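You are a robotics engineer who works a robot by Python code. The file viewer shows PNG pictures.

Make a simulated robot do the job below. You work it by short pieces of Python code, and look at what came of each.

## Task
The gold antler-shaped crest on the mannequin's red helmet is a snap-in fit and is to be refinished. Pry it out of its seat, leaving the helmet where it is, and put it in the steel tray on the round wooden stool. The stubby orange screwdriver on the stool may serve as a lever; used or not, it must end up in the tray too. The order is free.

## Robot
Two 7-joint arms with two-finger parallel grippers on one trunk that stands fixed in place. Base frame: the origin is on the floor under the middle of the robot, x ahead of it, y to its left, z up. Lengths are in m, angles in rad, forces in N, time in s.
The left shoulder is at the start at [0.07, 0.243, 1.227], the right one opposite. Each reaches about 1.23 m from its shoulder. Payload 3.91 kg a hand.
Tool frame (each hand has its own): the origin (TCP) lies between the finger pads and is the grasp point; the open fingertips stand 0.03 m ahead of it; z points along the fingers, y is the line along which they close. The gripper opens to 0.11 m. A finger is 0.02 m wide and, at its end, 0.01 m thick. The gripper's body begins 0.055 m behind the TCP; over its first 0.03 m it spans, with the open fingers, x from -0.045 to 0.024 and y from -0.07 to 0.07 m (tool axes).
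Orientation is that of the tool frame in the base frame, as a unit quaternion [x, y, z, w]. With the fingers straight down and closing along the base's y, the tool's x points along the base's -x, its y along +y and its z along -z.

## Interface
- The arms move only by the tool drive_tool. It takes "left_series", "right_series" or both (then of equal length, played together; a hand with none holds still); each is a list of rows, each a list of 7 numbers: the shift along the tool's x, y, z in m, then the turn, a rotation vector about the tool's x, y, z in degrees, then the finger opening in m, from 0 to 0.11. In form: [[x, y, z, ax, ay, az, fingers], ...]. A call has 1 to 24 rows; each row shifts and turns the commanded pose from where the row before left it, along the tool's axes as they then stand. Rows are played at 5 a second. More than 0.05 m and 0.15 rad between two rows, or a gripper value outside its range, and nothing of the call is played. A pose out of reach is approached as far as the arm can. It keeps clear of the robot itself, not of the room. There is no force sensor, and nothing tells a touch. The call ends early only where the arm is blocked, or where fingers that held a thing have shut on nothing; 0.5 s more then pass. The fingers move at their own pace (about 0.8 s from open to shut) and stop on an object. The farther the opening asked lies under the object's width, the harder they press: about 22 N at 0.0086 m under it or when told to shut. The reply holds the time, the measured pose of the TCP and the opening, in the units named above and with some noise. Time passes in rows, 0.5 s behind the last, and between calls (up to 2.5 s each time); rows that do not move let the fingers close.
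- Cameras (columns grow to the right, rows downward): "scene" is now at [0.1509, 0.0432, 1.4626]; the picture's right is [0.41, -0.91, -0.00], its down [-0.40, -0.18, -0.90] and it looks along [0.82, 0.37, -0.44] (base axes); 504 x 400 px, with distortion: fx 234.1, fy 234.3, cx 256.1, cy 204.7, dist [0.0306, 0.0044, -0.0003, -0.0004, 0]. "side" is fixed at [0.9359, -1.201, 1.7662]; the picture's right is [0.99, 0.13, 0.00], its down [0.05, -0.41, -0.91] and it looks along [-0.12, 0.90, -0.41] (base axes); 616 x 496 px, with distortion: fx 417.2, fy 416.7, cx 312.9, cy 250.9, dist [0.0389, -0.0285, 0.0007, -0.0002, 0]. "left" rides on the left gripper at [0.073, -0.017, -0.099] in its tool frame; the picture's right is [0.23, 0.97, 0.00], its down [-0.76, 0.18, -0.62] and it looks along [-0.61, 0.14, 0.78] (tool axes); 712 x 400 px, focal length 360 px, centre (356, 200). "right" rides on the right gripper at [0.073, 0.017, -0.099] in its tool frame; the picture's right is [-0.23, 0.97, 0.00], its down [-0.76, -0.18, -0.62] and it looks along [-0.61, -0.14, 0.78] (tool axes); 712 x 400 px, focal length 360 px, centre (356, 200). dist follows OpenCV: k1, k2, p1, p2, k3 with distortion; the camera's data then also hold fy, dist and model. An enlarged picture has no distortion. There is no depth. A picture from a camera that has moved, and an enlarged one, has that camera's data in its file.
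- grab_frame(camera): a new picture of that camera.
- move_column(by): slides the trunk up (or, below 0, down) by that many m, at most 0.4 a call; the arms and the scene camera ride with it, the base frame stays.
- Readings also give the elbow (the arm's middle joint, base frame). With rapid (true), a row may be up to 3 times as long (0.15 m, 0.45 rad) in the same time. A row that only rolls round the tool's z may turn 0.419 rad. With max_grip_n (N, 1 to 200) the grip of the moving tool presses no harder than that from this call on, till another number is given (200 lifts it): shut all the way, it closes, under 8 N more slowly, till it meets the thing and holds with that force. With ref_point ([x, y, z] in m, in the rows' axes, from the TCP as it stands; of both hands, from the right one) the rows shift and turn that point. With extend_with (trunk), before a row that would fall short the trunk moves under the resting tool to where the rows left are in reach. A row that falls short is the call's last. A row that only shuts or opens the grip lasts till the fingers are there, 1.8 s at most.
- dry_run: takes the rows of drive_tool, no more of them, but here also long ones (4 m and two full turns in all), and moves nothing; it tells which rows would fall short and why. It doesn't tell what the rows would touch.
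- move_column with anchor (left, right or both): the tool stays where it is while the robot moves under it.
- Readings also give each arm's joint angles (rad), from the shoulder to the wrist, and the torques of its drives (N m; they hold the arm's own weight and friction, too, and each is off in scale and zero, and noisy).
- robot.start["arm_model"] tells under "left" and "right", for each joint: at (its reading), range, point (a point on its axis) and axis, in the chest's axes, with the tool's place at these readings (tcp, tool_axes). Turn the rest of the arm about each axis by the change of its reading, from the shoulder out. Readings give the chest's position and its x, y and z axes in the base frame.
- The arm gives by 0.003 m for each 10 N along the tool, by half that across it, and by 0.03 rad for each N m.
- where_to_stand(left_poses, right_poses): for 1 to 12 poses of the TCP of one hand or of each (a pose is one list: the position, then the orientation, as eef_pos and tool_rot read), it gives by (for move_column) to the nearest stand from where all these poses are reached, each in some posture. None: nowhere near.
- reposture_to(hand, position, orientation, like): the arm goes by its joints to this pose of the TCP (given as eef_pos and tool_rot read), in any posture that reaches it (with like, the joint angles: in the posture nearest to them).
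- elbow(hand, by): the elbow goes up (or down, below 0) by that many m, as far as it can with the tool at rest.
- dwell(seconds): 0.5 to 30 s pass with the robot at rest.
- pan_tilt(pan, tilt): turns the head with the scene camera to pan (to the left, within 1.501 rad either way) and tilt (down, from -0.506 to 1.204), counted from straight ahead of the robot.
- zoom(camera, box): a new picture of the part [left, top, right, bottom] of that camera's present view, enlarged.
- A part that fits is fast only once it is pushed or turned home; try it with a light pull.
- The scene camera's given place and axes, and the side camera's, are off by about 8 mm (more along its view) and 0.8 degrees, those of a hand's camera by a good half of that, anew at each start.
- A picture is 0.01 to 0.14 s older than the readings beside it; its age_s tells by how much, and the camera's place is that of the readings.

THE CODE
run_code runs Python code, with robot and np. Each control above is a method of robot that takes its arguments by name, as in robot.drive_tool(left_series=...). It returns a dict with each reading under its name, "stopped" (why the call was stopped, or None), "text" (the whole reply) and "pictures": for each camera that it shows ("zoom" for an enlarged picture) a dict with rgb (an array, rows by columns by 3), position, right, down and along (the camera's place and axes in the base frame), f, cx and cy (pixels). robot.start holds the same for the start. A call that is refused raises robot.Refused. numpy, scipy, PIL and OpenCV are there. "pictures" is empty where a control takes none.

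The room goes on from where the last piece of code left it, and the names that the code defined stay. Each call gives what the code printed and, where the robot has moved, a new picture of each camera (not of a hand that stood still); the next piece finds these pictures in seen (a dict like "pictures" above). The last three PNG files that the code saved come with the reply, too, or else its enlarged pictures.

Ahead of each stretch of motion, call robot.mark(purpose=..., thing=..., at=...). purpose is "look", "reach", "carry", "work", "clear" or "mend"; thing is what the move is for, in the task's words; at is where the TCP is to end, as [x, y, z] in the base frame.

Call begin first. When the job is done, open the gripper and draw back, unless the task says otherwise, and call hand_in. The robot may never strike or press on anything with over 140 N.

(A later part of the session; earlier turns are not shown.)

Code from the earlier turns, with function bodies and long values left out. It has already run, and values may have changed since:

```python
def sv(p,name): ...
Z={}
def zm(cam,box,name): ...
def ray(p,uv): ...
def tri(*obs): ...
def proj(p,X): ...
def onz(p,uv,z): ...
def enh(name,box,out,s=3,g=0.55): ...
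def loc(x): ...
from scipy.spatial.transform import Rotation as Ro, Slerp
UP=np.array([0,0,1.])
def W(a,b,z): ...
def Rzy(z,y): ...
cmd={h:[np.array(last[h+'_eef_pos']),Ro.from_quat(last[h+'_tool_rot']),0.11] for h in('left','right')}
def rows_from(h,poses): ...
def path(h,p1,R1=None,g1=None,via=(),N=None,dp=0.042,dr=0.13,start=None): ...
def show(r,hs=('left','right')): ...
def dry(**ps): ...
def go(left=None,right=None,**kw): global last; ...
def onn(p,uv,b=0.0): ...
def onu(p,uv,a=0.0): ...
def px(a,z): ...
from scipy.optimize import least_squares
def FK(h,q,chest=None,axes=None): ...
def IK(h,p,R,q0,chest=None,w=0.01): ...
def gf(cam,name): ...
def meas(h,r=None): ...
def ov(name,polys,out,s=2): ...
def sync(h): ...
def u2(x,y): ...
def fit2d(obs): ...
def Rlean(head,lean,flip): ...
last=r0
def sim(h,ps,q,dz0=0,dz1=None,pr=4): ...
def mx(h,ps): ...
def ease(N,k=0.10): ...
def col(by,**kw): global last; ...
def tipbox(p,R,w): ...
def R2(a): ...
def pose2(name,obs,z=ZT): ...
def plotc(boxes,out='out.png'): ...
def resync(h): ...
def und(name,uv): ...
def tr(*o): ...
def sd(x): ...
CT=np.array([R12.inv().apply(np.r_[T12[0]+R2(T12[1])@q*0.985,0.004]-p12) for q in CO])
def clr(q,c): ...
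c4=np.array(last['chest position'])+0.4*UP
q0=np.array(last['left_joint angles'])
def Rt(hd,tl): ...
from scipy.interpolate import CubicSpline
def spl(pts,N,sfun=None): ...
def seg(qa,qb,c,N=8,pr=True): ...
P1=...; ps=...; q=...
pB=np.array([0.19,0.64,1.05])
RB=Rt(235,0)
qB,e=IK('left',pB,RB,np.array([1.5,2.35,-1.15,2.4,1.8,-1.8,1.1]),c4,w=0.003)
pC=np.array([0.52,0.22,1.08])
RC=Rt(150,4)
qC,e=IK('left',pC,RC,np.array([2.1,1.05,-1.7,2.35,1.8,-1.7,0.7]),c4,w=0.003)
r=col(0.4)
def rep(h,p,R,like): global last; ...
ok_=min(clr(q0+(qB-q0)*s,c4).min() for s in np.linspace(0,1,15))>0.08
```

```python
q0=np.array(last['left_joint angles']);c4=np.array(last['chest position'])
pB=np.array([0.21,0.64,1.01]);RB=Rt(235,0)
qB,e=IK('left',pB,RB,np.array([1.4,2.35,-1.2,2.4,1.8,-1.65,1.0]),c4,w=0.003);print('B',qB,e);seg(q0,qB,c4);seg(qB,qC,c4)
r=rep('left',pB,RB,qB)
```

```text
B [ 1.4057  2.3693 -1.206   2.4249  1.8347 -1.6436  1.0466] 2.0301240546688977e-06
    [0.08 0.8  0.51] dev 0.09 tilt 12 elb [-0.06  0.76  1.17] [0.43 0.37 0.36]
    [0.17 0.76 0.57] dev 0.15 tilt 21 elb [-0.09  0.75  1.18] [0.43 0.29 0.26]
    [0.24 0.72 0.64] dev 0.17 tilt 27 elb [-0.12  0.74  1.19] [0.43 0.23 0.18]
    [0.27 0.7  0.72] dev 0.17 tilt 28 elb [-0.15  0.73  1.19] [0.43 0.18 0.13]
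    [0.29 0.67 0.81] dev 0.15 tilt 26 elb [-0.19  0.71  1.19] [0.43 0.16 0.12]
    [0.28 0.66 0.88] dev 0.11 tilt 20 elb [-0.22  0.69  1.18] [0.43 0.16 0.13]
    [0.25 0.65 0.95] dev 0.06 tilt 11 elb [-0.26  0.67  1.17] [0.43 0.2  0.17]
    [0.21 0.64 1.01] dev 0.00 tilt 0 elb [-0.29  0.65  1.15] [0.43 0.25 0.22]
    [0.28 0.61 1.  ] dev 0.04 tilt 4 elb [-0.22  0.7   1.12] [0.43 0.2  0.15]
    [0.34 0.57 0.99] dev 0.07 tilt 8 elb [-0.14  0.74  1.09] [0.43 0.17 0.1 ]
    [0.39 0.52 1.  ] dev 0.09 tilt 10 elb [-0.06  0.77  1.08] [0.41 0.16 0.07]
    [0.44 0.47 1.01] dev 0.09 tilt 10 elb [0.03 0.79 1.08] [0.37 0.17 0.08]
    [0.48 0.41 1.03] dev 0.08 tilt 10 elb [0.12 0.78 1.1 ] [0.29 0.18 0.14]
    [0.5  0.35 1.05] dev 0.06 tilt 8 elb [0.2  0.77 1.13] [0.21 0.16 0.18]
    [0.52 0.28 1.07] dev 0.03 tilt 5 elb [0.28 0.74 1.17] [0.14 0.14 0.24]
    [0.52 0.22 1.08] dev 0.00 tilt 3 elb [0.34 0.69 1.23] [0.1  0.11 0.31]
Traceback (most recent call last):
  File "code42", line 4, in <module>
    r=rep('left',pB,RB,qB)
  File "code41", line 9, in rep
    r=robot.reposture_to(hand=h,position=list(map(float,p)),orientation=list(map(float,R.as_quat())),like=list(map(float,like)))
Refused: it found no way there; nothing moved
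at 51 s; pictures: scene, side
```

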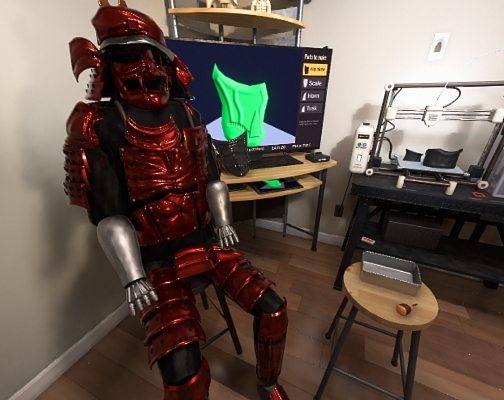

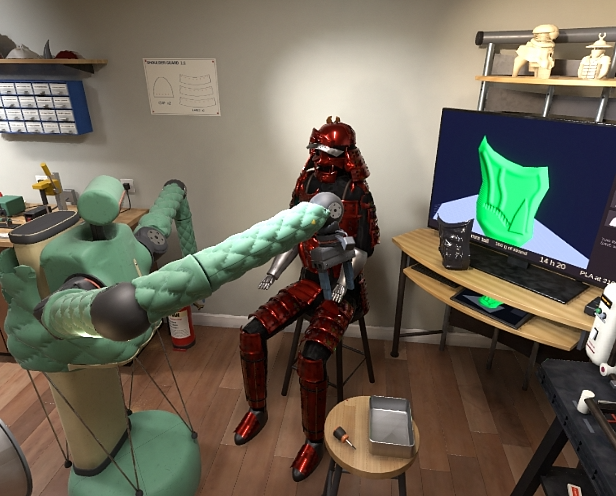

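```python
sync('left');p0=cmd['left'][0];res={}
for w1 in([0.10,0.84,0.85],[-0.05,0.84,0.85],[0.2,0.8,0.8]):
  for w2 in([0.18,0.80,1.12],[0.22,0.74,1.22],[0.25,0.72,1.05],[0.22,0.75,1.32]):
    for tl in(0,20):
      wp=[[*p0,310.15,0],[*w1,280,0],[*w2,240,tl],[0.38,0.50,w2[2]+0.02,195,tl],[0.55,0.22,w2[2]-0.02,140,max(tl,8)],[0.8,0.03,1.0,95,12],[1.0,-0.10,0.92,81,12]]
      tj=spl(wp,24)
      t=robot.dry_run(left_series=rows_from('left',[(x[:3],Rt(x[3],x[4]),0) for x in tj]))['text']
      import re
      print(w1,w2,tl,t[t.find('('):][:90] if '(' in t else t)
```

```text
[0.1, 0.84, 0.85] [0.18, 0.8, 1.12] 0 (row 20: joint 1, 2 at its end (1 is at the shoulder); short by 0.03 m and 0.052 rad; anot
[0.1, 0.84, 0.85] [0.18, 0.8, 1.12] 20 every row is in reach
[0.1, 0.84, 0.85] [0.22, 0.74, 1.22] 0 (row 20: joint 1, 2 at its end (1 is at the shoulder); short by 0.024 m and 0.035 rad; ano
[0.1, 0.84, 0.85] [0.22, 0.74, 1.22] 20 (row 20: joint 1, 2 at its end (1 is at the shoulder); short by 0.022 m and 0.035 rad; ano
[0.1, 0.84, 0.85] [0.25, 0.72, 1.05] 0 every row is in reach
[0.1, 0.84, 0.85] [0.25, 0.72, 1.05] 20 (row 13: joint 4 at its end (1 is at the shoulder); short by 0.064 m and 0.192 rad; anothe
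[0.1, 0.84, 0.85] [0.22, 0.75, 1.32] 0 (row 20: joint 1, 2 at its end (1 is at the shoulder); short by 0.005 m and 0.0 rad; anoth
[0.1, 0.84, 0.85] [0.22, 0.75, 1.32] 20 (row 21: joint 1, 2 at its end (1 is at the shoulder); short by 0.101 m and 0.105 rad; ano
[-0.05, 0.84, 0.85] [0.18, 0.8, 1.12] 0 (row 6: joint 2, 5 at its end (1 is at the shoulder); short by 0.046 m and 0.07 rad; anoth
[-0.05, 0.84, 0.85] [0.18, 0.8, 1.12] 20 (row 6: joint 2, 5 at its end (1 is at the shoulder); short by 0.051 m and 0.087 rad; anot
[-0.05, 0.84, 0.85] [0.22, 0.74, 1.22] 0 (row 6: joint 2, 5 at its end (1 is at the shoulder); short by 0.072 m and 0.07 rad; anoth
[-0.05, 0.84, 0.85] [0.22, 0.74, 1.22] 20 (row 6: joint 2, 5 at its end (1 is at the shoulder); short by 0.076 m and 0.105 rad; anot
[-0.05, 0.84, 0.85] [0.25, 0.72, 1.05] 0 (row 6: joint 2, 5 at its end (1 is at the shoulder); short by 0.015 m and 0.017 rad; anot
[-0.05, 0.84, 0.85] [0.25, 0.72, 1.05] 20 (row 6: joint 2, 5 at its end (1 is at the shoulder); short by 0.02 m and 0.035 rad; anoth
[-0.05, 0.84, 0.85] [0.22, 0.75, 1.32] 0 (row 5: joint 2, 5 at its end (1 is at the shoulder); short by 0.004 m and 0.0 rad; anothe
[-0.05, 0.84, 0.85] [0.22, 0.75, 1.32] 20 (row 5: joint 2, 5 at its end (1 is at the shoulder); short by 0.006 m and 0.0 rad; anothe
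[0.2, 0.8, 0.8] [0.18, 0.8, 1.12] 0 (row 20: joint 1, 2 at its end (1 is at the shoulder); short by 0.027 m and 0.052 rad; ano
[0.2, 0.8, 0.8] [0.18, 0.8, 1.12] 20 every row is in reach
[0.2, 0.8, 0.8] [0.22, 0.74, 1.22] 0 (row 20: joint 1, 2 at its end (1 is at the shoulder); short by 0.019 m and 0.035 rad; ano
[0.2, 0.8, 0.8] [0.22, 0.74, 1.22] 20 (row 20: joint 1, 2 at its end (1 is at the shoulder); short by 0.018 m and 0.035 rad; ano
[0.2, 0.8, 0.8] [0.25, 0.72, 1.05] 0 every row is in reach
[0.2, 0.8, 0.8] [0.25, 0.72, 1.05] 20 (row 13: joint 4 at its end (1 is at the shoulder); short by 0.075 m and 0.209 rad; anothe
[0.2, 0.8, 0.8] [0.22, 0.75, 1.32] 0 (row 21: joint 1, 2 at its end (1 is at the shoulder); short by 0.102 m and 0.122 rad; ano
[0.2, 0.8, 0.8] [0.22, 0.75, 1.32] 20 (row 21: joint 1, 2 at its end (1 is at the shoulder); short by 0.1 m and 0.122 rad; anoth
at 51 s; pictures: scene, side
```

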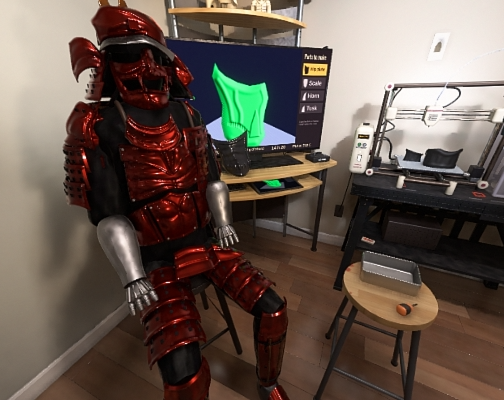

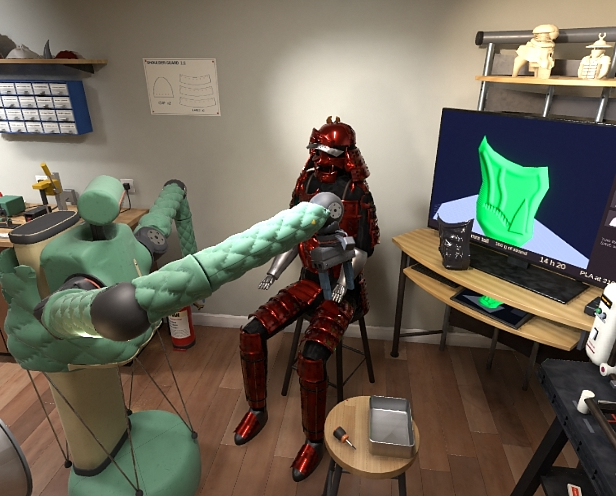

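```python
wp=np.array([[*p0,310.15,0],[0.10,0.84,0.85,280,0],[0.25,0.72,1.05,240,0],[0.38,0.50,1.07,195,0],[0.55,0.22,1.03,140,8],[0.8,0.03,1.0,95,12],[1.0,-0.10,0.92,81,12]])
tt=np.r_[0,np.cumsum(np.linalg.norm(np.diff(wp[:,:3],axis=0),axis=1))];cs=CubicSpline(tt,wp,bc_type='natural')
def P_(x):return (x[:3],Rt(x[3],x[4]),0)
print([round(min(sd(p+R.apply(x)) for x in CT),2) for p,R,_ in map(P_,cs(np.linspace(0,tt[-1],25)))])
t1=tt[2]+0.03
ps=[P_(x) for x in cs(ease(20)*t1)];print(mx('left',ps),ps[-1][0])
r=dry(left=ps+[P_(x) for x in wp[3:]])
if 'every row' in dry(left=ps)['text']:
    r=go(left=ps)
    ps2=[P_(x) for x in cs(t1+ease(24)*(tt[-1]-t1))];print(mx('left',ps2));dry(left=ps2)
```

```text
[np.float64(0.48), np.float64(0.45), np.float64(0.43), np.float64(0.41), np.float64(0.38), np.float64(0.35), np.float64(0.32), np.float64(0.28), np.float64(0.23), np.float64(0.18), np.float64(0.13), np.float64(0.12), np.float64(0.11), np.float64(0.15), np.float64(0.19), np.float64(0.22), np.float64(0.27), np.float64(0.3), np.float64(0.31), np.float64(0.29), np.float64(0.29), np.float64(0.3), np.float64(0.32), np.float64(0.34), np.float64(0.38)]
(np.float64(0.03990718627957132), np.float64(0.10828836693437943)) [0.2665 0.6984 1.0602]
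every row is in reach
every row is in reach
t 55.7 stopped None chest [0.0059, 0.0023, 1.0811]
left [0.2667 0.6967 1.0617] err [ 0.0002 -0.0017  0.0015] rot err [-0.0018 -0.0029  0.005 ] w 0.0601 
  q [1.004, 2.391, -0.988, 2.244, 1.99, -1.445, 0.909] 
  tq [-9.95, 20.06, 15.4, -6.83, -0.03, -0.03, 0.03] elbow [-0.2408, 0.634, 1.3012]
(np.float64(0.0528205322594427), np.float64(0.15665331664758186))
every row is in reach
at 56 s; pictures: scene, left, side
```

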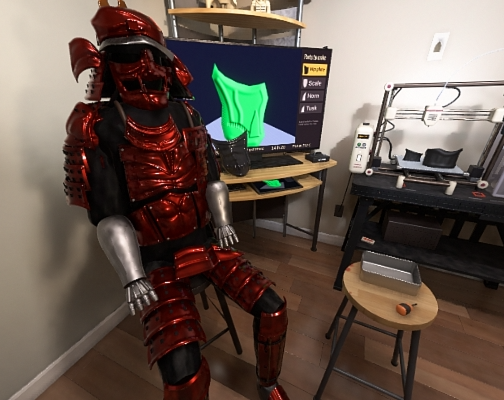

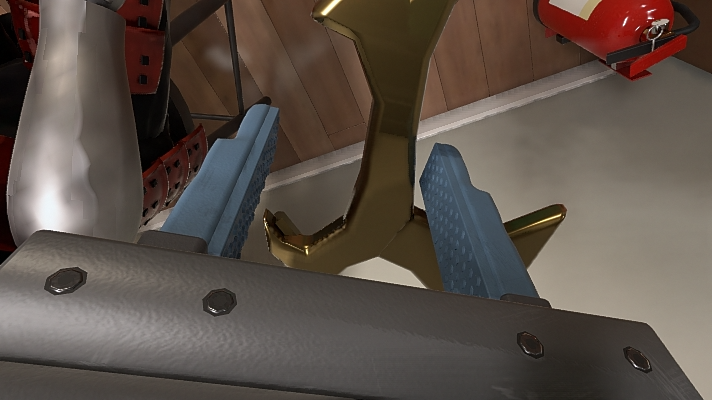

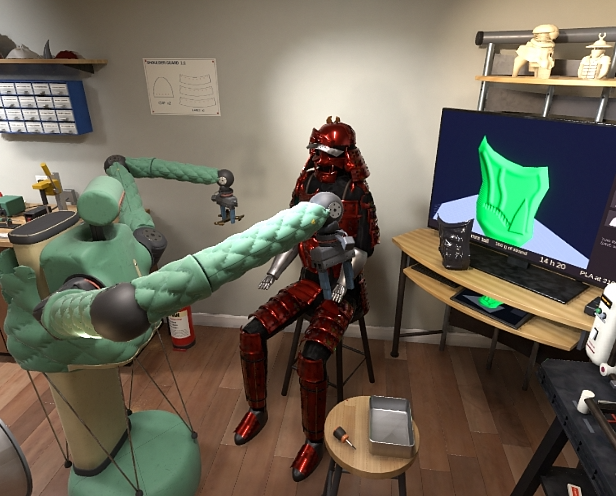

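```python
t2=tt[4]-0.05
ps=[P_(x) for x in cs(t1+ease(17)*(t2-t1))];print(mx('left',ps),ps[-1][0])
r=dry(left=ps+[P_(x) for x in wp[5:]])
if 'every row' in r['text']:
    r=go(left=ps)
    ps2=[P_(x) for x in cs(t2+ease(20)*(tt[-1]-t2))];print(mx('left',ps2));dry(left=ps2)
```

```text
(np.float64(0.037067275259224555), np.float64(0.10988281303495719)) [0.5187 0.2573 1.0348]
every row is in reach
t 60.9 stopped None chest [0.0091, 0.0009, 1.0805]
left [0.5166 0.2567 1.0353] err [-0.0021 -0.0006  0.0005] rot err [-0.0017  0.0033  0.0068] w 0.0601 
  q [1.354, 1.065, -0.939, 2.416, 1.714, -1.913, 0.775] 
  tq [29.97, 5.08, 14.34, -3.25, -0.08, -0.14, -0.03] elbow [0.3529, 0.6996, 1.0383]
(np.float64(0.03360513218714032), np.float64(0.09639256397977126))
every row is in reach
at 61 s; pictures: scene, left, side
```

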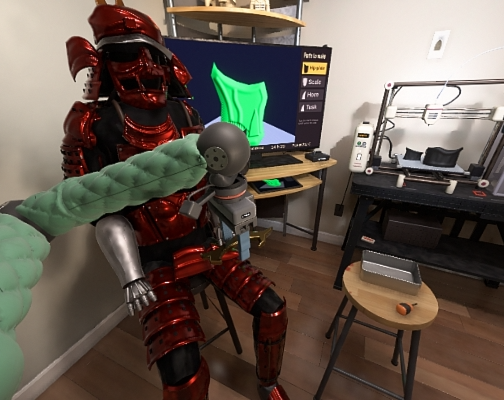

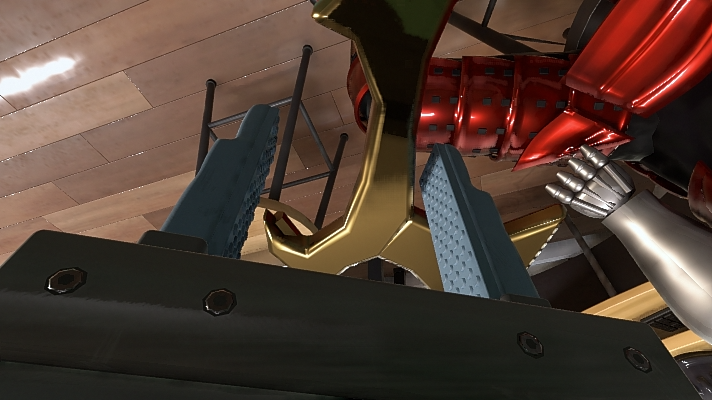

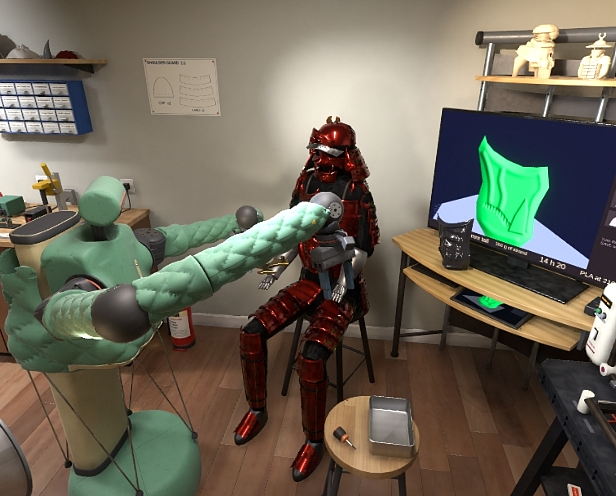

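```python
zm('right',[165,0,395,135],'R6z');zm('scene',[350,238,432,303],'S3z');zm('side',[350,390,432,456],'D3z')
```

```text
at 61 s; pictures: R6z.png, S3z.png, D3z.png
```

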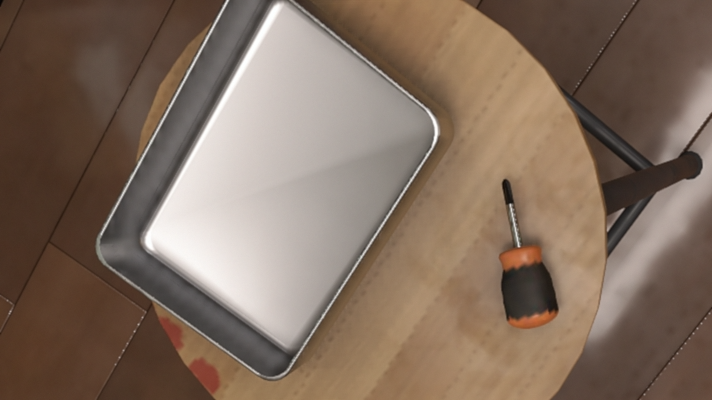

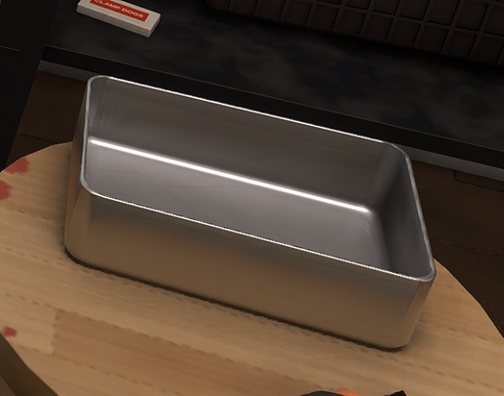

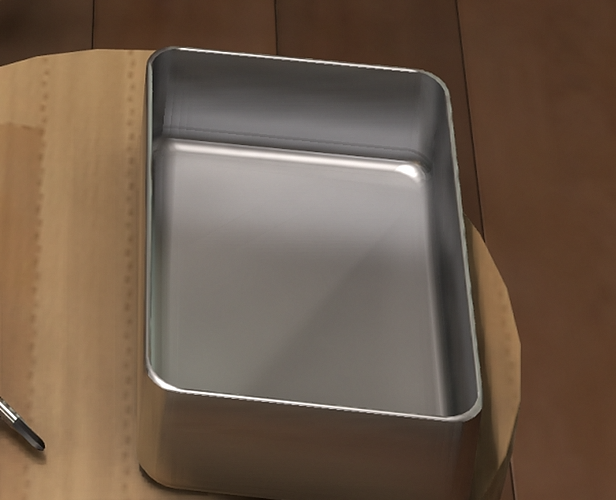

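```python
camof={}
for k in 'a d g j S1z S2z S3z'.split():camof[k]=0
for k in 'b e f k D3z u0'.split():camof[k]=1
for k in 'h R1 R2z R3z R5 R6z'.split():camof[k]=2
for k in 'c i L4z L5z L6 L6z L7 L8'.split():camof[k]=3
lines={'R6z':dict(N=[(430,150),(298,356)],F=[(222,10),(104,230)],L=[(110,269),(255,372)],R=[(300,8),(425,108)]),
'R3z':dict(N=[(380,154),(252,350)],F=[(205,17),(82,235)],L=[(86,262),(218,358)],R=[(242,10),(375,120)]),
'R2z':dict(N=[(363,65),(255,277)],F=[(128,10),(71,146)],L=[(77,176),(230,283)]),
'R5':dict(N=[(207,62),(127,208)],L=[(5,162),(100,217)],R=[(170,5),(203,30)]),
'S3z':dict(N=[(100,196),(412,278)],F=[(110,77),(388,144)],L=[(87,90),(81,175)],R=[(409,162),(433,265)]),
'D3z':dict(N=[(149,75),(148,360)],F=[(449,105),(480,395)],L=[(180,48),(415,71)],R=[(180,390),(450,419)]),
'i':dict(N=[(240,214),(430,257)],R=[(221,228),(235,335)]),
'S2z':dict(N=[(175,110),(395,136)],F=[(165,73),(362,94)])}
pobs=dict(tip=[('f',(227,322)),('g',(333,261)),('h',(241,180)),('i',(250,149)),('R2z',(456,98)),('R3z',(442,184)),('R5',(277,80)),('R6z',(505,179)),('D3z',(45,449)),('S1z',(365,256))],
 neck=[('f',(180,277)),('h',(260,147)),('R3z',(454,247)),('R6z',(519,250)),('R2z',(473,166)),('R5',(288,129))],
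 spot=[('f',(183,80)),('g',(93,217)),('h',(464,87)),('i',(496,160)),('R2z',(367,381)),('S1z',(83,220)),('S2z',(110,192)),('S3z',(9,331))],
 cnL=[('u0',u2(740,420)),('L4z',(360,222)),('L5z',(354,234)),('L6z',(358,183)),('L7',(322,139)),('L8',(309,184))],
 cBL=[('u0',u2(405,650)),('L4z',(307,76)),('L5z',(298,76)),('L8',(235,10))],
 cLlow=[('u0',u2(1063,705)),('L4z',(157,259)),('L5z',(138,272)),('L6z',(40,238))],
 hBL=[('d',(84,213)),('e',(92,197)),('c',(441,103)),('R1',(286,204))],hRlow=[('j',(437,194)),('k',(438,209)),('R1',(496,46))],hnL=[('R1',(318,93)),('j',(274,213)),('k',(257,234))])
def fixcam(name,cp):
    p=dict(Z[name]);M=np.c_[p['right'],p['down'],p['along']];c_=cp[camof[name]]
    M2=M@Ro.from_rotvec(c_[3:]).as_matrix();p['position']=p['position']+M@c_[:3];p['right'],p['down'],p['along']=M2.T;return p
def toolcam(s):
    al=np.array([-0.6057,-0.1415*s,0.783]);ri=np.array([-0.2266*s,0.974,0]);return dict(position=np.array([0.073,0.017*s,-0.099]),right=ri,down=np.cross(al,ri),along=al,f=360,cx=356,cy=200)
Z['TR']=toolcam(1);camof['TR']=2;Z['TL']=toolcam(-1);camof['TL']=3
def BA(pr=True):
    keys=list(pobs);X0=np.array([tri(*pobs[k])[0] for k in keys])
    def f(x):
        cp=x[:24].reshape(4,6);cx,cy,yaw,wx,wy,zr=x[24:30];X=x[30:].reshape(-1,3);C={k:fixcam(k,cp) for k in camof};res=[]
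        for i,s in enumerate((1,1,.55,.55)):res+=list(cp[i,:3]/(np.array([.006,.006,.01])*s))+list(cp[i,3:]/(0.01*s))
        ex=np.array([np.cos(yaw),np.sin(yaw),0]);ey=np.cross(UP,ex);c0=np.array([cx,cy,zr])
        E=dict(N=(c0-ex*wx/2,ey),F=(c0+ex*wx/2,ey),L=(c0+ey*wy/2,ex),R=(c0-ey*wy/2,ex))
        for k,d in lines.items():
            for e,qs in d.items():
                for q in qs:
                    o,dd=ray(C[k],q);nn=np.cross(dd,E[e][1]);res.append((o-E[e][0])@nn/np.linalg.norm(nn)/0.002)
        for k,xx in zip(keys,X):
            for nm,q in pobs[k]:
                o,dd=ray(C[nm],q);res+=list(np.cross(xx-o,dd)/0.0015)
        for nm,w,m in(('TR',0.069,(346,126.5)),('TL',0.091,(354.5,124.5))):
            mid=np.mean([proj(C[nm],[0.01,s*(w/2+0.0018),0.03]) for s in(1,-1)],0);res+=list((mid-m)/1.5)
        return np.array(res)
    s=least_squares(f,np.r_[np.zeros(24),1.057,-0.142,0,0.14,0.2,0.678,X0.ravel()])
    x=s.x
    if pr:print('rms',np.sqrt(np.mean(s.fun**2)));print(x[:24].reshape(4,6));print('tray',x[24:30]);print(dict(zip(keys,x[30:].reshape(-1,3))))
    return x[:24].reshape(4,6),x[24:30],dict(zip(keys,x[30:].reshape(-1,3)))
CP,TRAY,PT=BA()
print('stool top at tray foot',onz(fixcam('S3z',CP),(250,314),PT['spot'][2]))
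```

```text
rms 0.4493532765452494
[[ 0.0001  0.0009  0.0069  0.0039 -0.0056 -0.0084]
 [-0.0027  0.0015  0.0014 -0.0007  0.0032 -0.0032]
 [ 0.0012 -0.0006  0.0034  0.0043  0.0127 -0.0075]
 [ 0.0003  0.0006  0.0007  0.0023  0.003  -0.0076]]
tray [ 1.0613 -0.1354  0.0007  0.1377  0.1981  0.677 ]
{'tip': array([ 0.9514, -0.2258,  0.6246]), 'neck': array([ 0.9192, -0.1978,  0.6318]), 'spot': array([ 0.9116, -0.0091,  0.6178]), 'cnL': array([-0.0479,  0.8457,  0.0089]), 'cBL': array([-0.0788,  0.786 ,  0.0085]), 'cLlow': array([0.0281, 0.7883, 0.0078]), 'hBL': array([0.6382, 0.6311, 1.4729]), 'hRlow': array([0.7415, 0.5857, 1.5498]), 'hnL': array([0.6616, 0.619 , 1.5343])}
stool top at tray foot [ 0.9907 -0.1475  0.6178]
at 61 s; pictures: none, as the robot has not moved
```

```python
for hd in range(74,94,2):
    Q=Rt(hd,0).apply(CT);print(hd,np.ptp(Q,axis=0)[:2],(Q.max(0)+Q.min(0))[:2]/2)
RT=Rt(82,13);Q=RT.apply(CT);cen=(Q.max(0)+Q.min(0))/2
pT=np.array([1.061-cen[0],-0.136-cen[1],0.622+0.004-Q[:,2].min()]);print(pT,np.ptp(Q,axis=0))
print(robot.where_to_stand(left_poses=[[*(pT+d*UP),*RT.as_quat()] for d in(0,0.08)])['text'])
sync('left');p0=cmd['left'][0]
pA=np.array([pT[0],pT[1],0.93])
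ps=path('left',pA,RT,0,via=[[0.72,0.0,1.06]],N=20);print(mx('left',ps))
r=dry(left=ps+[(pA-0.09*UP,RT,0)])
q=np.array(last['left_joint angles'])
for p,R,g in ps[1::2]:
    q,e=IK('left',p,R,q,c4);print(p.round(2),q.round(2),FK('left',q,c4)[2][3].round(2),clr(q,c4))
```

```text
74 [0.1291 0.1813] [ 0.0231 -0.0201]
76 [0.1283 0.1803] [ 0.0242 -0.0188]
78 [0.1275 0.1791] [ 0.0253 -0.0174]
80 [0.1267 0.1777] [ 0.0262 -0.016 ]
82 [0.1288 0.176 ] [ 0.0282 -0.0146]
84 [0.1308 0.1742] [ 0.0302 -0.0131]
86 [0.1326 0.1725] [ 0.0321 -0.0114]
88 [0.1342 0.1707] [ 0.034  -0.0097]
90 [0.1357 0.171 ] [ 0.0358 -0.0092]
92 [0.137  0.1714] [ 0.0376 -0.0088]
[ 1.0276 -0.1214  0.6598] [0.1254 0.176  0.0294]
by: -0.2
(np.float64(0.035358164583957734), np.float64(0.062383520526796674))
every row is in reach
[0.55 0.22 1.04] [ 1.37  0.95 -0.98  2.34  1.65 -1.93  0.71] [0.4  0.67 1.03] [0.03 0.04 0.29]
[0.59 0.17 1.04] [ 1.4   0.81 -1.04  2.23  1.58 -1.95  0.6 ] [0.46 0.62 1.03] [0.02 0.04 0.31]
[0.64 0.12 1.04] [ 1.42  0.69 -1.09  2.11  1.51 -1.94  0.46] [0.5  0.57 1.03] [0.04 0.06 0.32]
[0.7  0.07 1.03] [ 1.44  0.59 -1.14  1.97  1.44 -1.92  0.3 ] [0.53 0.52 1.04] [0.07 0.09 0.31]
[0.75 0.03 1.02] [ 1.46  0.49 -1.19  1.82  1.37 -1.88  0.12] [0.56 0.47 1.04] [0.09 0.11 0.31]
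[ 0.81 -0.01  1.01] [ 1.48  0.4  -1.23  1.65  1.32 -1.82 -0.08] [0.58 0.42 1.05] [0.12 0.13 0.32]
[ 0.87 -0.05  0.99] [ 1.49  0.31 -1.27  1.47  1.28 -1.76 -0.29] [0.59 0.38 1.05] [0.15 0.17 0.34]
[ 0.93 -0.08  0.97] [ 1.51  0.21 -1.31  1.26  1.24 -1.68 -0.51] [0.6  0.32 1.06] [0.2  0.21 0.36]
[ 0.99 -0.11  0.95] [ 1.52  0.09 -1.34  1.01  1.22 -1.59 -0.75] [0.61 0.26 1.06] [0.26 0.27 0.39]
[ 1.03 -0.12  0.93] [ 1.52 -0.01 -1.35  0.79  1.22 -1.53 -0.93] [0.61 0.2  1.06] [0.29 0.31 0.41]
at 61 s; pictures: scene, side
```

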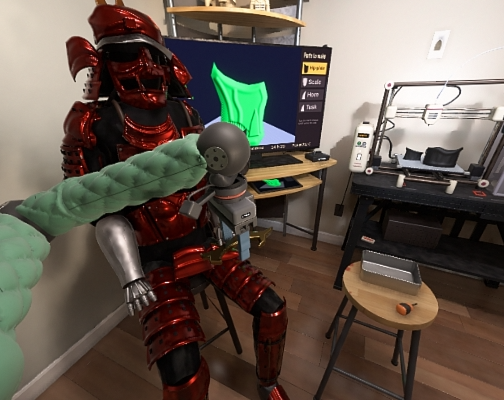

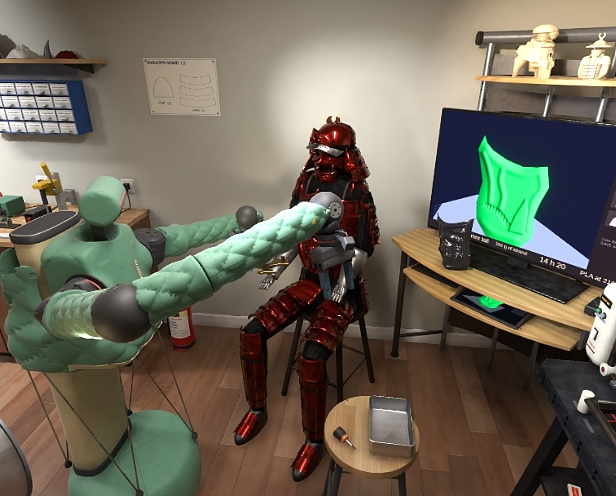

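```python
CT3=np.vstack([CT*[1.02,1.02,0]+[0,0,0.030],CT*[1.02,1.02,0]+[0,0,0.016]])
def fing(w):
    return np.array([[x,s*(w/2+0.0015+y),z] for s in(1,-1) for x in(-.01,.01) for y,z in((0,.03),(.01,.03),(.018,.004),(.02,-.04))])
for hd in(254,258,261):
  for tl in(18,22,26):
    RT=Rt(hd,tl);Q=RT.apply(CT3);Fq=RT.apply(fing(0.068))
    pT=np.array([0.9935+0.002-Q[:,0].min(),-0.1355-(Q[:,1].max()+Q[:,1].min())/2,0.623-Q[:,2].min()])
    t=robot.dry_run(left_series=rows_from('left',path('left',pT+0.30*UP,RT,0,via=[[0.72,0.0,1.06]],N=20)+[(pT+0.22*UP,RT,0)]))['text']
    print(hd,tl,pT,'crest max',(pT+Q).max(0),'finger xmax',(pT+Fq)[:,0].max().round(4),t[:140])
RT=Rt(258,22);q=np.array(last['left_joint angles'])
for p,R,g in path('left',np.array([1.075,-0.153,0.95]),RT,0,via=[[0.72,0.0,1.06]],N=20)[1::2]:
    q,e=IK('left',p,R,q,c4);print(p.round(2),q.round(2),round(e,3),FK('left',q,c4)[2][3].round(2),clr(q,c4))
```

```text
254 18 [ 1.0756 -0.156   0.6792] crest max [ 1.125 -0.043  0.677] finger xmax 1.1291 every row is in reach
254 22 [ 1.0724 -0.156   0.6843] crest max [ 1.1228 -0.043   0.6853] finger xmax 1.1267 every row is in reach
254 26 [ 1.0688 -0.156   0.6891] crest max [ 1.1199 -0.043   0.6933] finger xmax 1.1238 every row is in reach
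258 18 [ 1.0769 -0.1532  0.6796] crest max [ 1.1235 -0.0441  0.6765] finger xmax 1.1305 every row is in reach
258 22 [ 1.0737 -0.1532  0.6848] crest max [ 1.1213 -0.0441  0.6847] finger xmax 1.1281 every row is in reach
258 26 [ 1.0701 -0.1532  0.6898] crest max [ 1.1185 -0.0441  0.6926] finger xmax 1.1251 every row is in reach
261 18 [ 1.0789 -0.1511  0.6802] crest max [ 1.1238 -0.0453  0.6766] finger xmax 1.1324 every row is in reach
261 22 [ 1.0756 -0.1511  0.6856] crest max [ 1.1216 -0.0453  0.6848] finger xmax 1.13 every row is in reach
261 26 [ 1.072  -0.1511  0.6907] crest max [ 1.1188 -0.0453  0.6927] finger xmax 1.1269 every row is in reach
[0.55 0.22 1.04] [ 1.37  0.95 -0.98  2.33  1.65 -1.91  0.92] 0.0 [0.4  0.67 1.03] [0.03 0.04 0.29]
[0.6  0.16 1.04] [ 1.39  0.81 -1.03  2.22  1.56 -1.9   1.13] 0.0 [0.46 0.62 1.03] [0.02 0.04 0.29]
[0.65 0.11 1.04] [ 1.4   0.69 -1.07  2.1   1.47 -1.88  1.31] 0.0 [0.5  0.56 1.03] [0.04 0.06 0.3 ]
[0.71 0.06 1.03] [ 1.41  0.58 -1.1   1.96  1.38 -1.85  1.47] 0.0 [0.53 0.51 1.02] [0.07 0.09 0.3 ]
[0.77 0.02 1.02] [ 1.42  0.47 -1.13  1.8   1.29 -1.81  1.61] 0.0 [0.56 0.46 1.02] [0.1  0.11 0.31]
[ 0.84 -0.03  1.01] [ 1.42  0.37 -1.15  1.63  1.2  -1.77  1.74] 0.0 [0.58 0.41 1.02] [0.13 0.15 0.32]
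[ 0.9  -0.07  1.  ] [ 1.43  0.26 -1.17  1.43  1.11 -1.71  1.85] 0.0 [0.6  0.35 1.02] [0.17 0.19 0.33]
[ 0.96 -0.1   0.98] [ 1.44  0.14 -1.18  1.19  1.04 -1.63  1.95] 0.0 [0.61 0.29 1.03] [0.23 0.25 0.35]
[ 1.03 -0.13  0.96] [ 1.47 -0.01 -1.19  0.88  0.98 -1.53  2.03] 0.0 [0.61 0.21 1.04] [0.27 0.29 0.38]
[ 1.08 -0.15  0.95] [ 1.51 -0.14 -1.18  0.58  0.96 -1.43  2.04] 0.0 [0.6  0.13 1.06] [0.31 0.32 0.4 ]
at 61 s; pictures: scene, side
```

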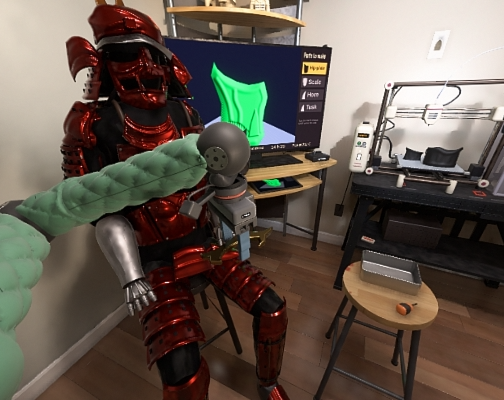

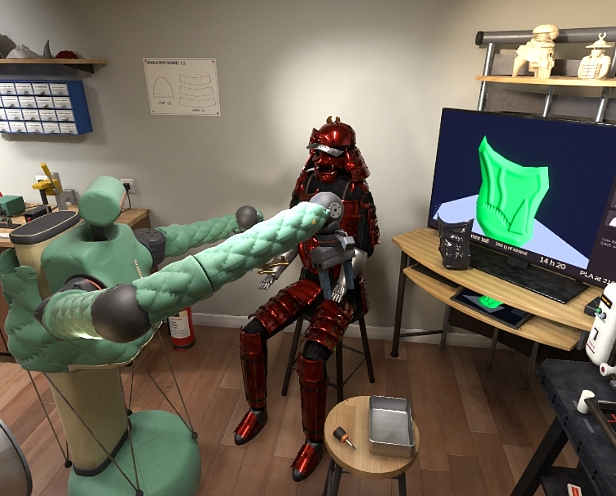

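```python
RT=Rt(259,22);pA=np.array([1.079,-0.152,0.975])
ps=path('left',pA,RT,0,via=[[0.72,0.0,1.07]],N=21);print(mx('left',ps));r=dry(left=ps)
if 'every row' in r['text']:
    robot.mark(purpose='carry',thing='gold antler-shaped crest',at=[1.075,-0.152,0.686])
    r=go(left=ps)
    q=np.array(r['left_joint angles']);cl=clr(q,np.array(r['chest position'])-0.21*UP);print(cl)
    if r['stopped'] is None and cl.min()>0.03:r=col(-0.21)
    gf('left','L14');zm('side',[340,365,444,449],'D4z');gf('scene','S4');c_=proj('S4',[1.06,-0.135,0.70]);zm('scene',[int(c_[0]-48),int(c_[1]-38),int(c_[0]+52),int(c_[1]+41)],'S4z')
```

```text
(np.float64(0.036340141023800926), np.float64(0.09975530177858982))
every row is in reach
t 65.6 stopped None chest [0.0125, -0.0024, 1.0782]
left [ 1.0825 -0.1555  0.9757] err [ 0.0035 -0.0035  0.0007] rot err [ 0.0005 -0.0021 -0.0028] w 0.0601 
  q [1.571, -0.106, -1.285, 0.641, 1.079, -1.438, 2.1] 
  tq [59.02, 0.31, 11.2, 4.51, -0.2, 0.37, -0.15] elbow [0.606, 0.1487, 1.0873]
[0.14 0.15 0.33]
t 68.7 stopped None chest [0.011, -0.0033, 0.8709]
left [ 1.0822 -0.1548  0.7676] err [0. 0. 0.] rot err [ 0.0005 -0.0021 -0.0028] w 0.0601 
  q [1.574, -0.113, -1.297, 0.62, 1.093, -1.428, 2.091] 
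  tq [58.67, -0.62, 11.28, 3.99, -0.23, 0.4, -0.14] elbow [0.6026, 0.1467, 0.8882]
right [ 0.8779 -0.2628  1.0388] err [0. 0. 0.] rot err [ 0.0015 -0.0041  0.0049] w 0.069 
  q [2.117, 0.651, -1.731, 1.415, 1.696, -1.772, -1.712] 
  tq [43.16, -11.28, 16.05, -9.1, 0.37, -0.03, -0.13] elbow [0.459, -0.543, 1.1011]
[-0.316, 0.624]
at 69 s; pictures: scene, right, left, side, D4z.png, S4z.png
```

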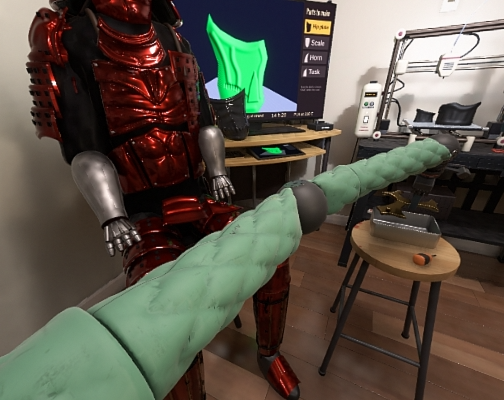

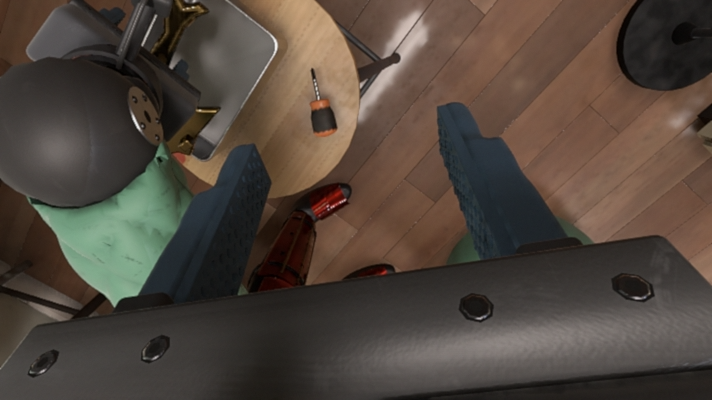

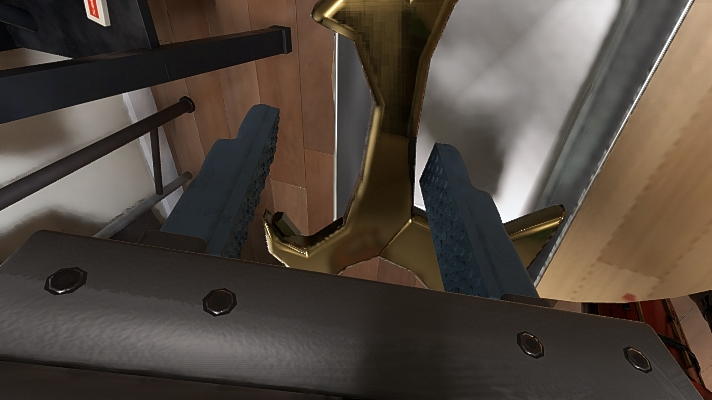

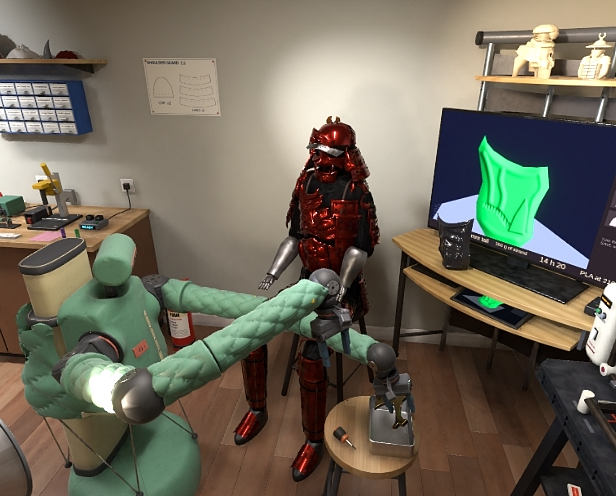

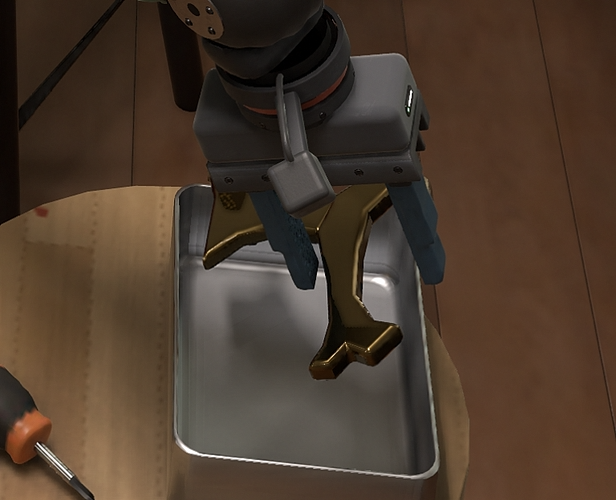

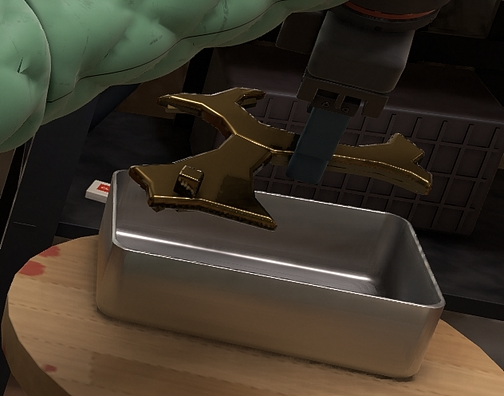

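```python
camof.update(S4z=0,D4z=1,L14=3);gf('right','R7');camof['R7']=2
lines['L14']=dict(N=[(690,3),(537,284)],F=[(336,45),(335,210)])
lines['S4z']=dict(N=[(135,251),(425,307)],L=[(111,185),(110,230)],R=[(414,235),(441,295)],F=[(270,193),(385,212)])
pobs.update(gBL=[('S4z',(277,224)),('D4z',(204,262)),('L14',(566,208)),('R7',(220,108))],gLlow=[('S4z',(432,183)),('D4z',(310,367))],gLtop=[('S4z',(398,133)),('D4z',(392,323)),('L14',(312,13))],gnL=[('S4z',(271,151)),('D4z',(320,228)),('L14',(411,217))])
pobs['spot']+=[('L14',(629,298)),('D4z',(41,211)),('S4z',(49,367))];pobs['tip']+=[('R7',(312,69))]
CP,TRAY,PT=BA()
p,R=meas('left');Q=p+R.apply(CT3)
print('model BL',Q[0],Q[34],'BB',Q[4],Q[38],'Llow',Q[28+34],'Ltop',Q[24+34],'nL',Q[31+34],Q.min(0),Q.max(0))
def rimpts():
    cx,cy,yaw,wx,wy,zr=TRAY;return [np.r_[np.array([cx,cy])+R2(np.degrees(yaw))@[a*wx/2,b*wy/2],zr] for a,b in((-1,-1),(1,-1),(1,1),(-1,1))]
for k in('S4z','D4z'):
    Z[k+'c']=fixcam(k,CP);ov(k+'c',[(Q[34:],(0,255,0)),(Q[:34],(0,120,255)),(rimpts(),(255,0,255))],k+'o.png')
```

```text
rms 0.4404149282916367
[[ 0.0002  0.0003  0.0073  0.0039 -0.0052 -0.0073]
 [-0.0034  0.0009  0.0009 -0.0011  0.0034 -0.004 ]
 [ 0.0014 -0.0005  0.0032  0.0043  0.0128 -0.0083]
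 [ 0.0001  0.0001  0.0034  0.0025  0.0024 -0.0074]]
tray [ 1.0612 -0.1352  0.0013  0.1378  0.1984  0.677 ]
{'tip': array([ 0.9515, -0.2257,  0.6244]), 'neck': array([ 0.9191, -0.1978,  0.6317]), 'spot': array([ 0.9116, -0.009 ,  0.6181]), 'cnL': array([-0.0478,  0.8457,  0.0074]), 'cBL': array([-0.0787,  0.7861,  0.0069]), 'cLlow': array([0.0282, 0.7884, 0.0064]), 'hBL': array([0.638 , 0.6288, 1.4734]), 'hRlow': array([0.7409, 0.5842, 1.55  ]), 'hnL': array([0.6612, 0.6169, 1.5346]), 'gBL': array([ 1.0069, -0.1318,  0.7104]), 'gLlow': array([ 1.059 , -0.2219,  0.7353]), 'gLtop': array([ 1.1013, -0.2042,  0.7526]), 'gnL': array([ 1.0672, -0.1266,  0.7377])}
model BL [ 1.0092 -0.1393  0.7055] [ 1.0039 -0.1393  0.7185] BB [ 1.0106 -0.062   0.7061] [ 1.0054 -0.062   0.719 ] Llow [ 1.0572 -0.2275  0.7402] Ltop [ 1.104  -0.2087  0.7592] nL [ 1.0653 -0.1347  0.7435] [ 1.0039 -0.2287  0.7055] [ 1.1292 -0.0466  0.7673]
at 69 s; pictures: S4zo.png, D4zo.png
```

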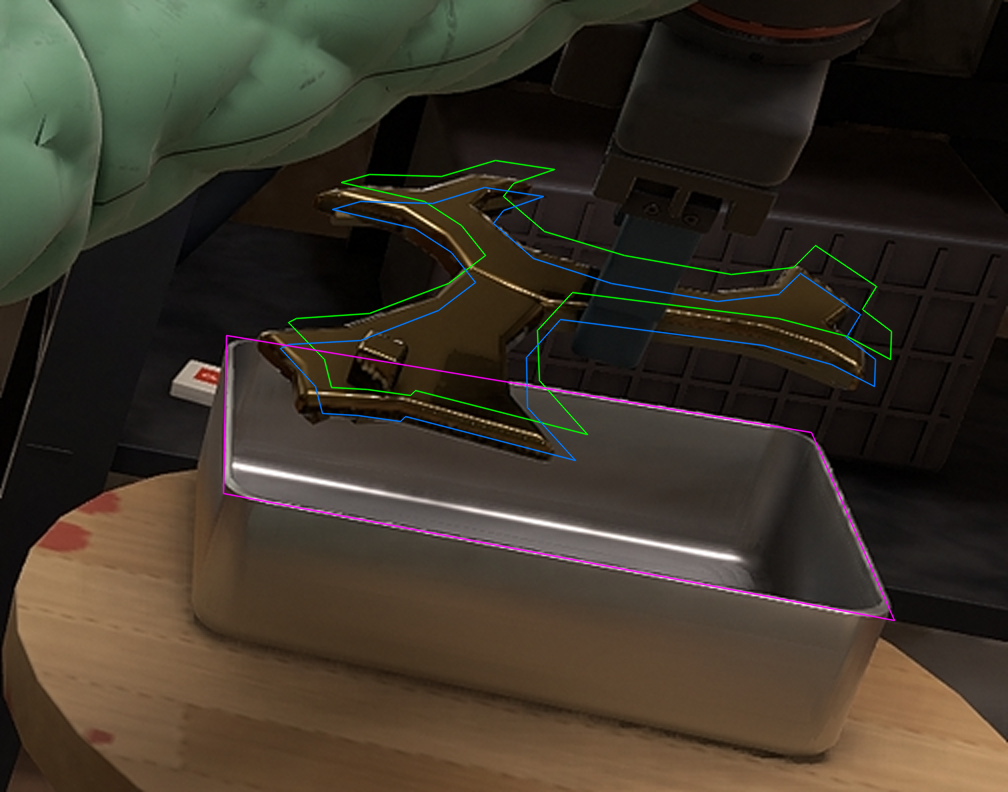

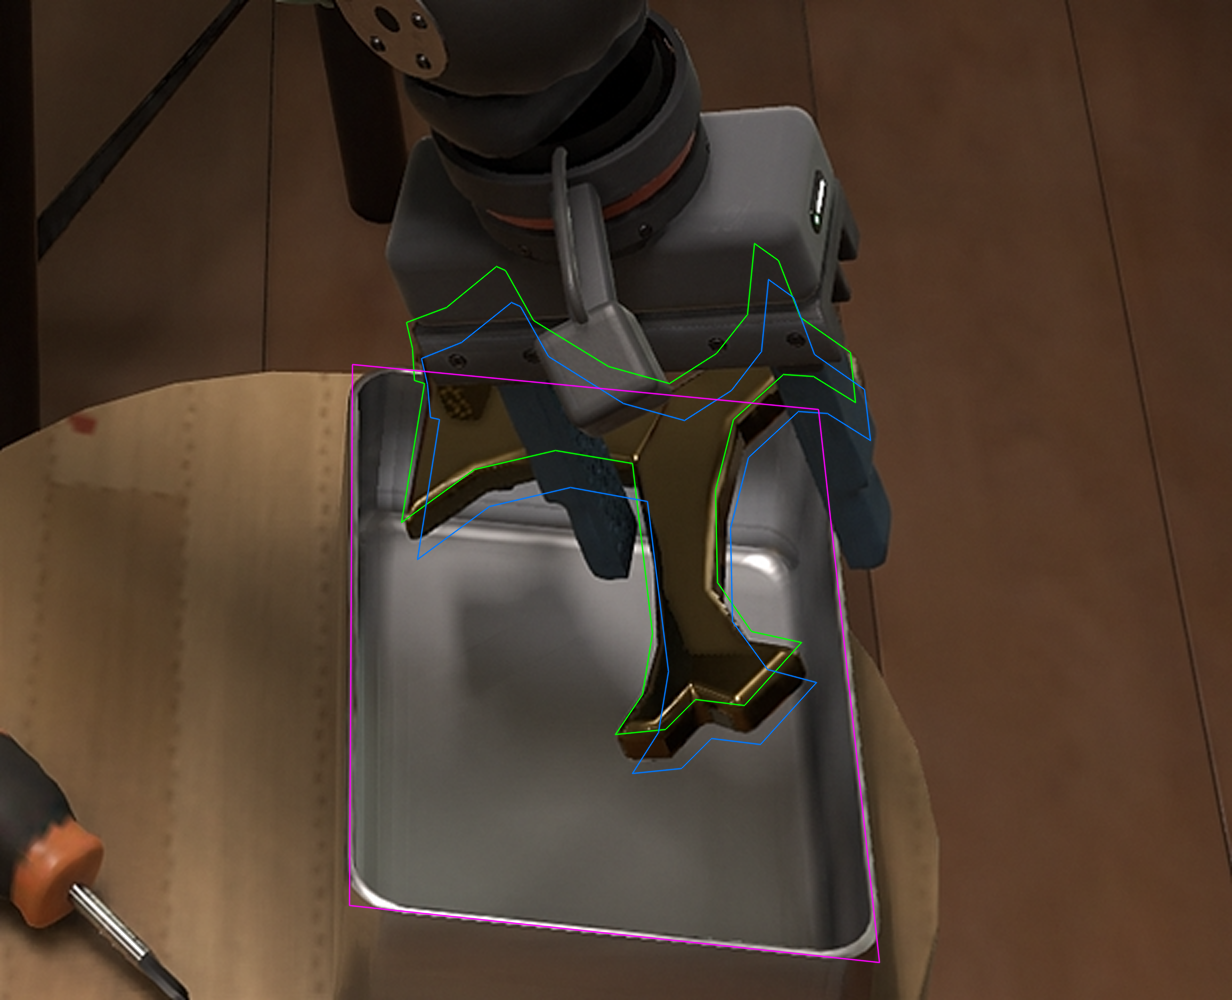

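```python
sync('left');p=cmd['left'][0];pT=p+[-0.0085,-0.004,-0.079]
ps=path('left',pT,via=[p+[-0.006,-0.004,-0.02]],N=8);r=dry(left=ps)
if 'every row' in r['text']:
    r=go(left=ps);gf('left','L15');zm('side',[340,375,444,459],'D5z');zm('scene',[355,175,455,254],'S5z')
```

```text
every row is in reach
t 70.6 stopped None chest [0.0111, -0.0034, 0.8709]
left [ 1.0735 -0.158   0.6863] err [-0.0002  0.0008 -0.0023] rot err [ 0.0005  0.0009 -0.0012] w 0.0601 
  q [1.482, -0.091, -1.304, 0.686, 1.033, -1.382, 2.14] 
  tq [57.35, -1.62, 11.04, 3.62, -0.24, -0.06, -0.2] elbow [0.6041, 0.1618, 0.8355]
at 71 s; pictures: scene, left, side, D5z.png, S5z.png
```

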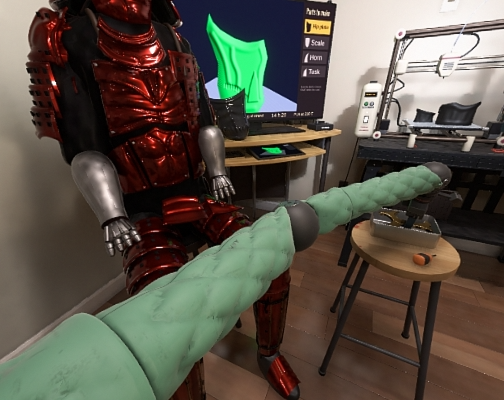

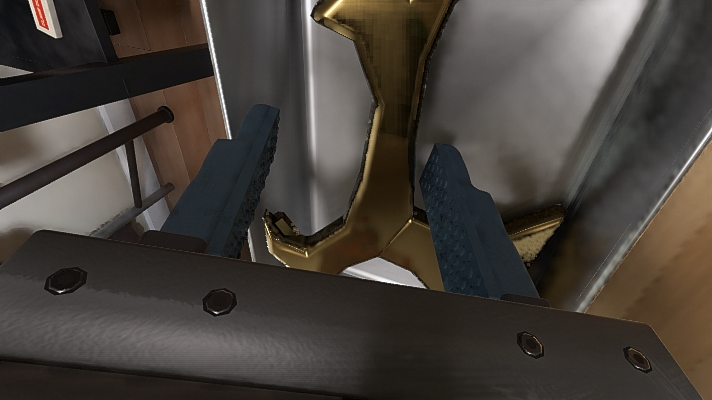

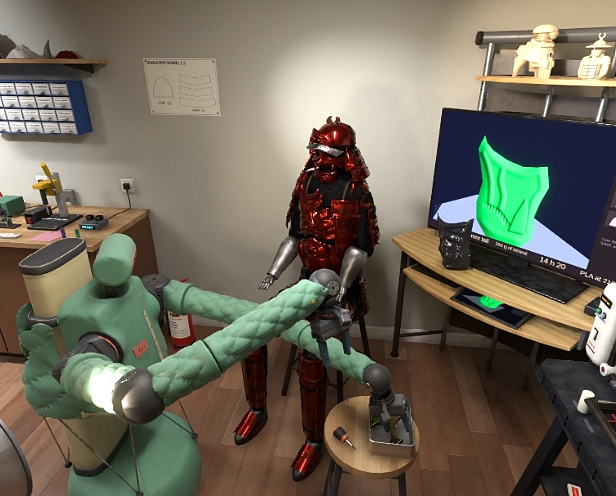

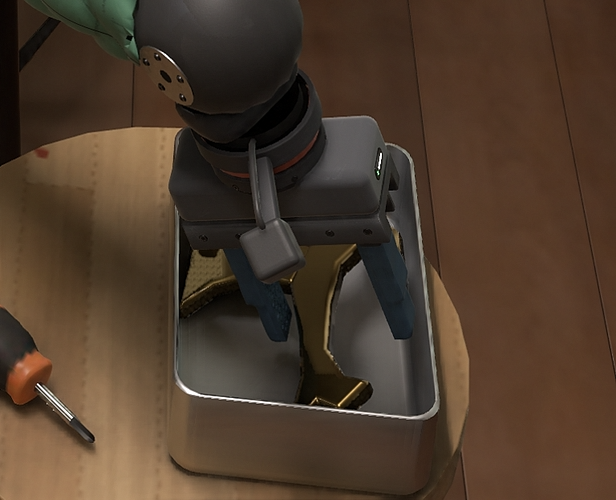

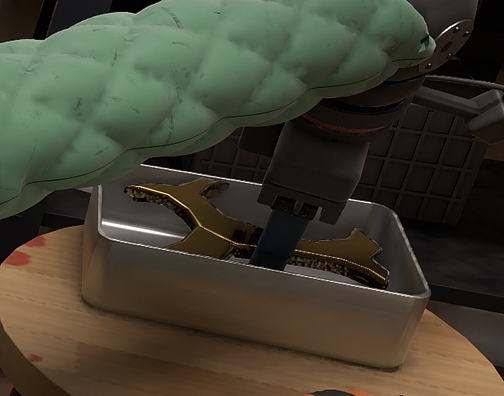

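```python
sync('left');p=cmd['left'][0]
robot.mark(purpose='clear',thing='gold antler-shaped crest',at=[0.98,0.10,1.02])
r=go(left=[(p,RT,0.069),(p,RT,0.069)]);gf('left','L16');zm('side',[340,375,444,459],'D6z');zm('scene',[355,175,455,254],'S6z')
```

```text
t 72.3 stopped None chest [0.0108, -0.0027, 0.8699]
left [ 1.072  -0.1578  0.685 ] err [-0.0015  0.0002 -0.0013] rot err [ 0.0005  0.0009 -0.0012] w 0.0689 
  q [1.496, -0.086, -1.342, 0.688, 1.072, -1.372, 2.149] 
  tq [58.69, -1.6, 12.1, 3.7, -0.18, 0.08, -0.09] elbow [0.6055, 0.1602, 0.8381]
at 72 s; pictures: scene, left, side, D6z.png, S6z.png
```

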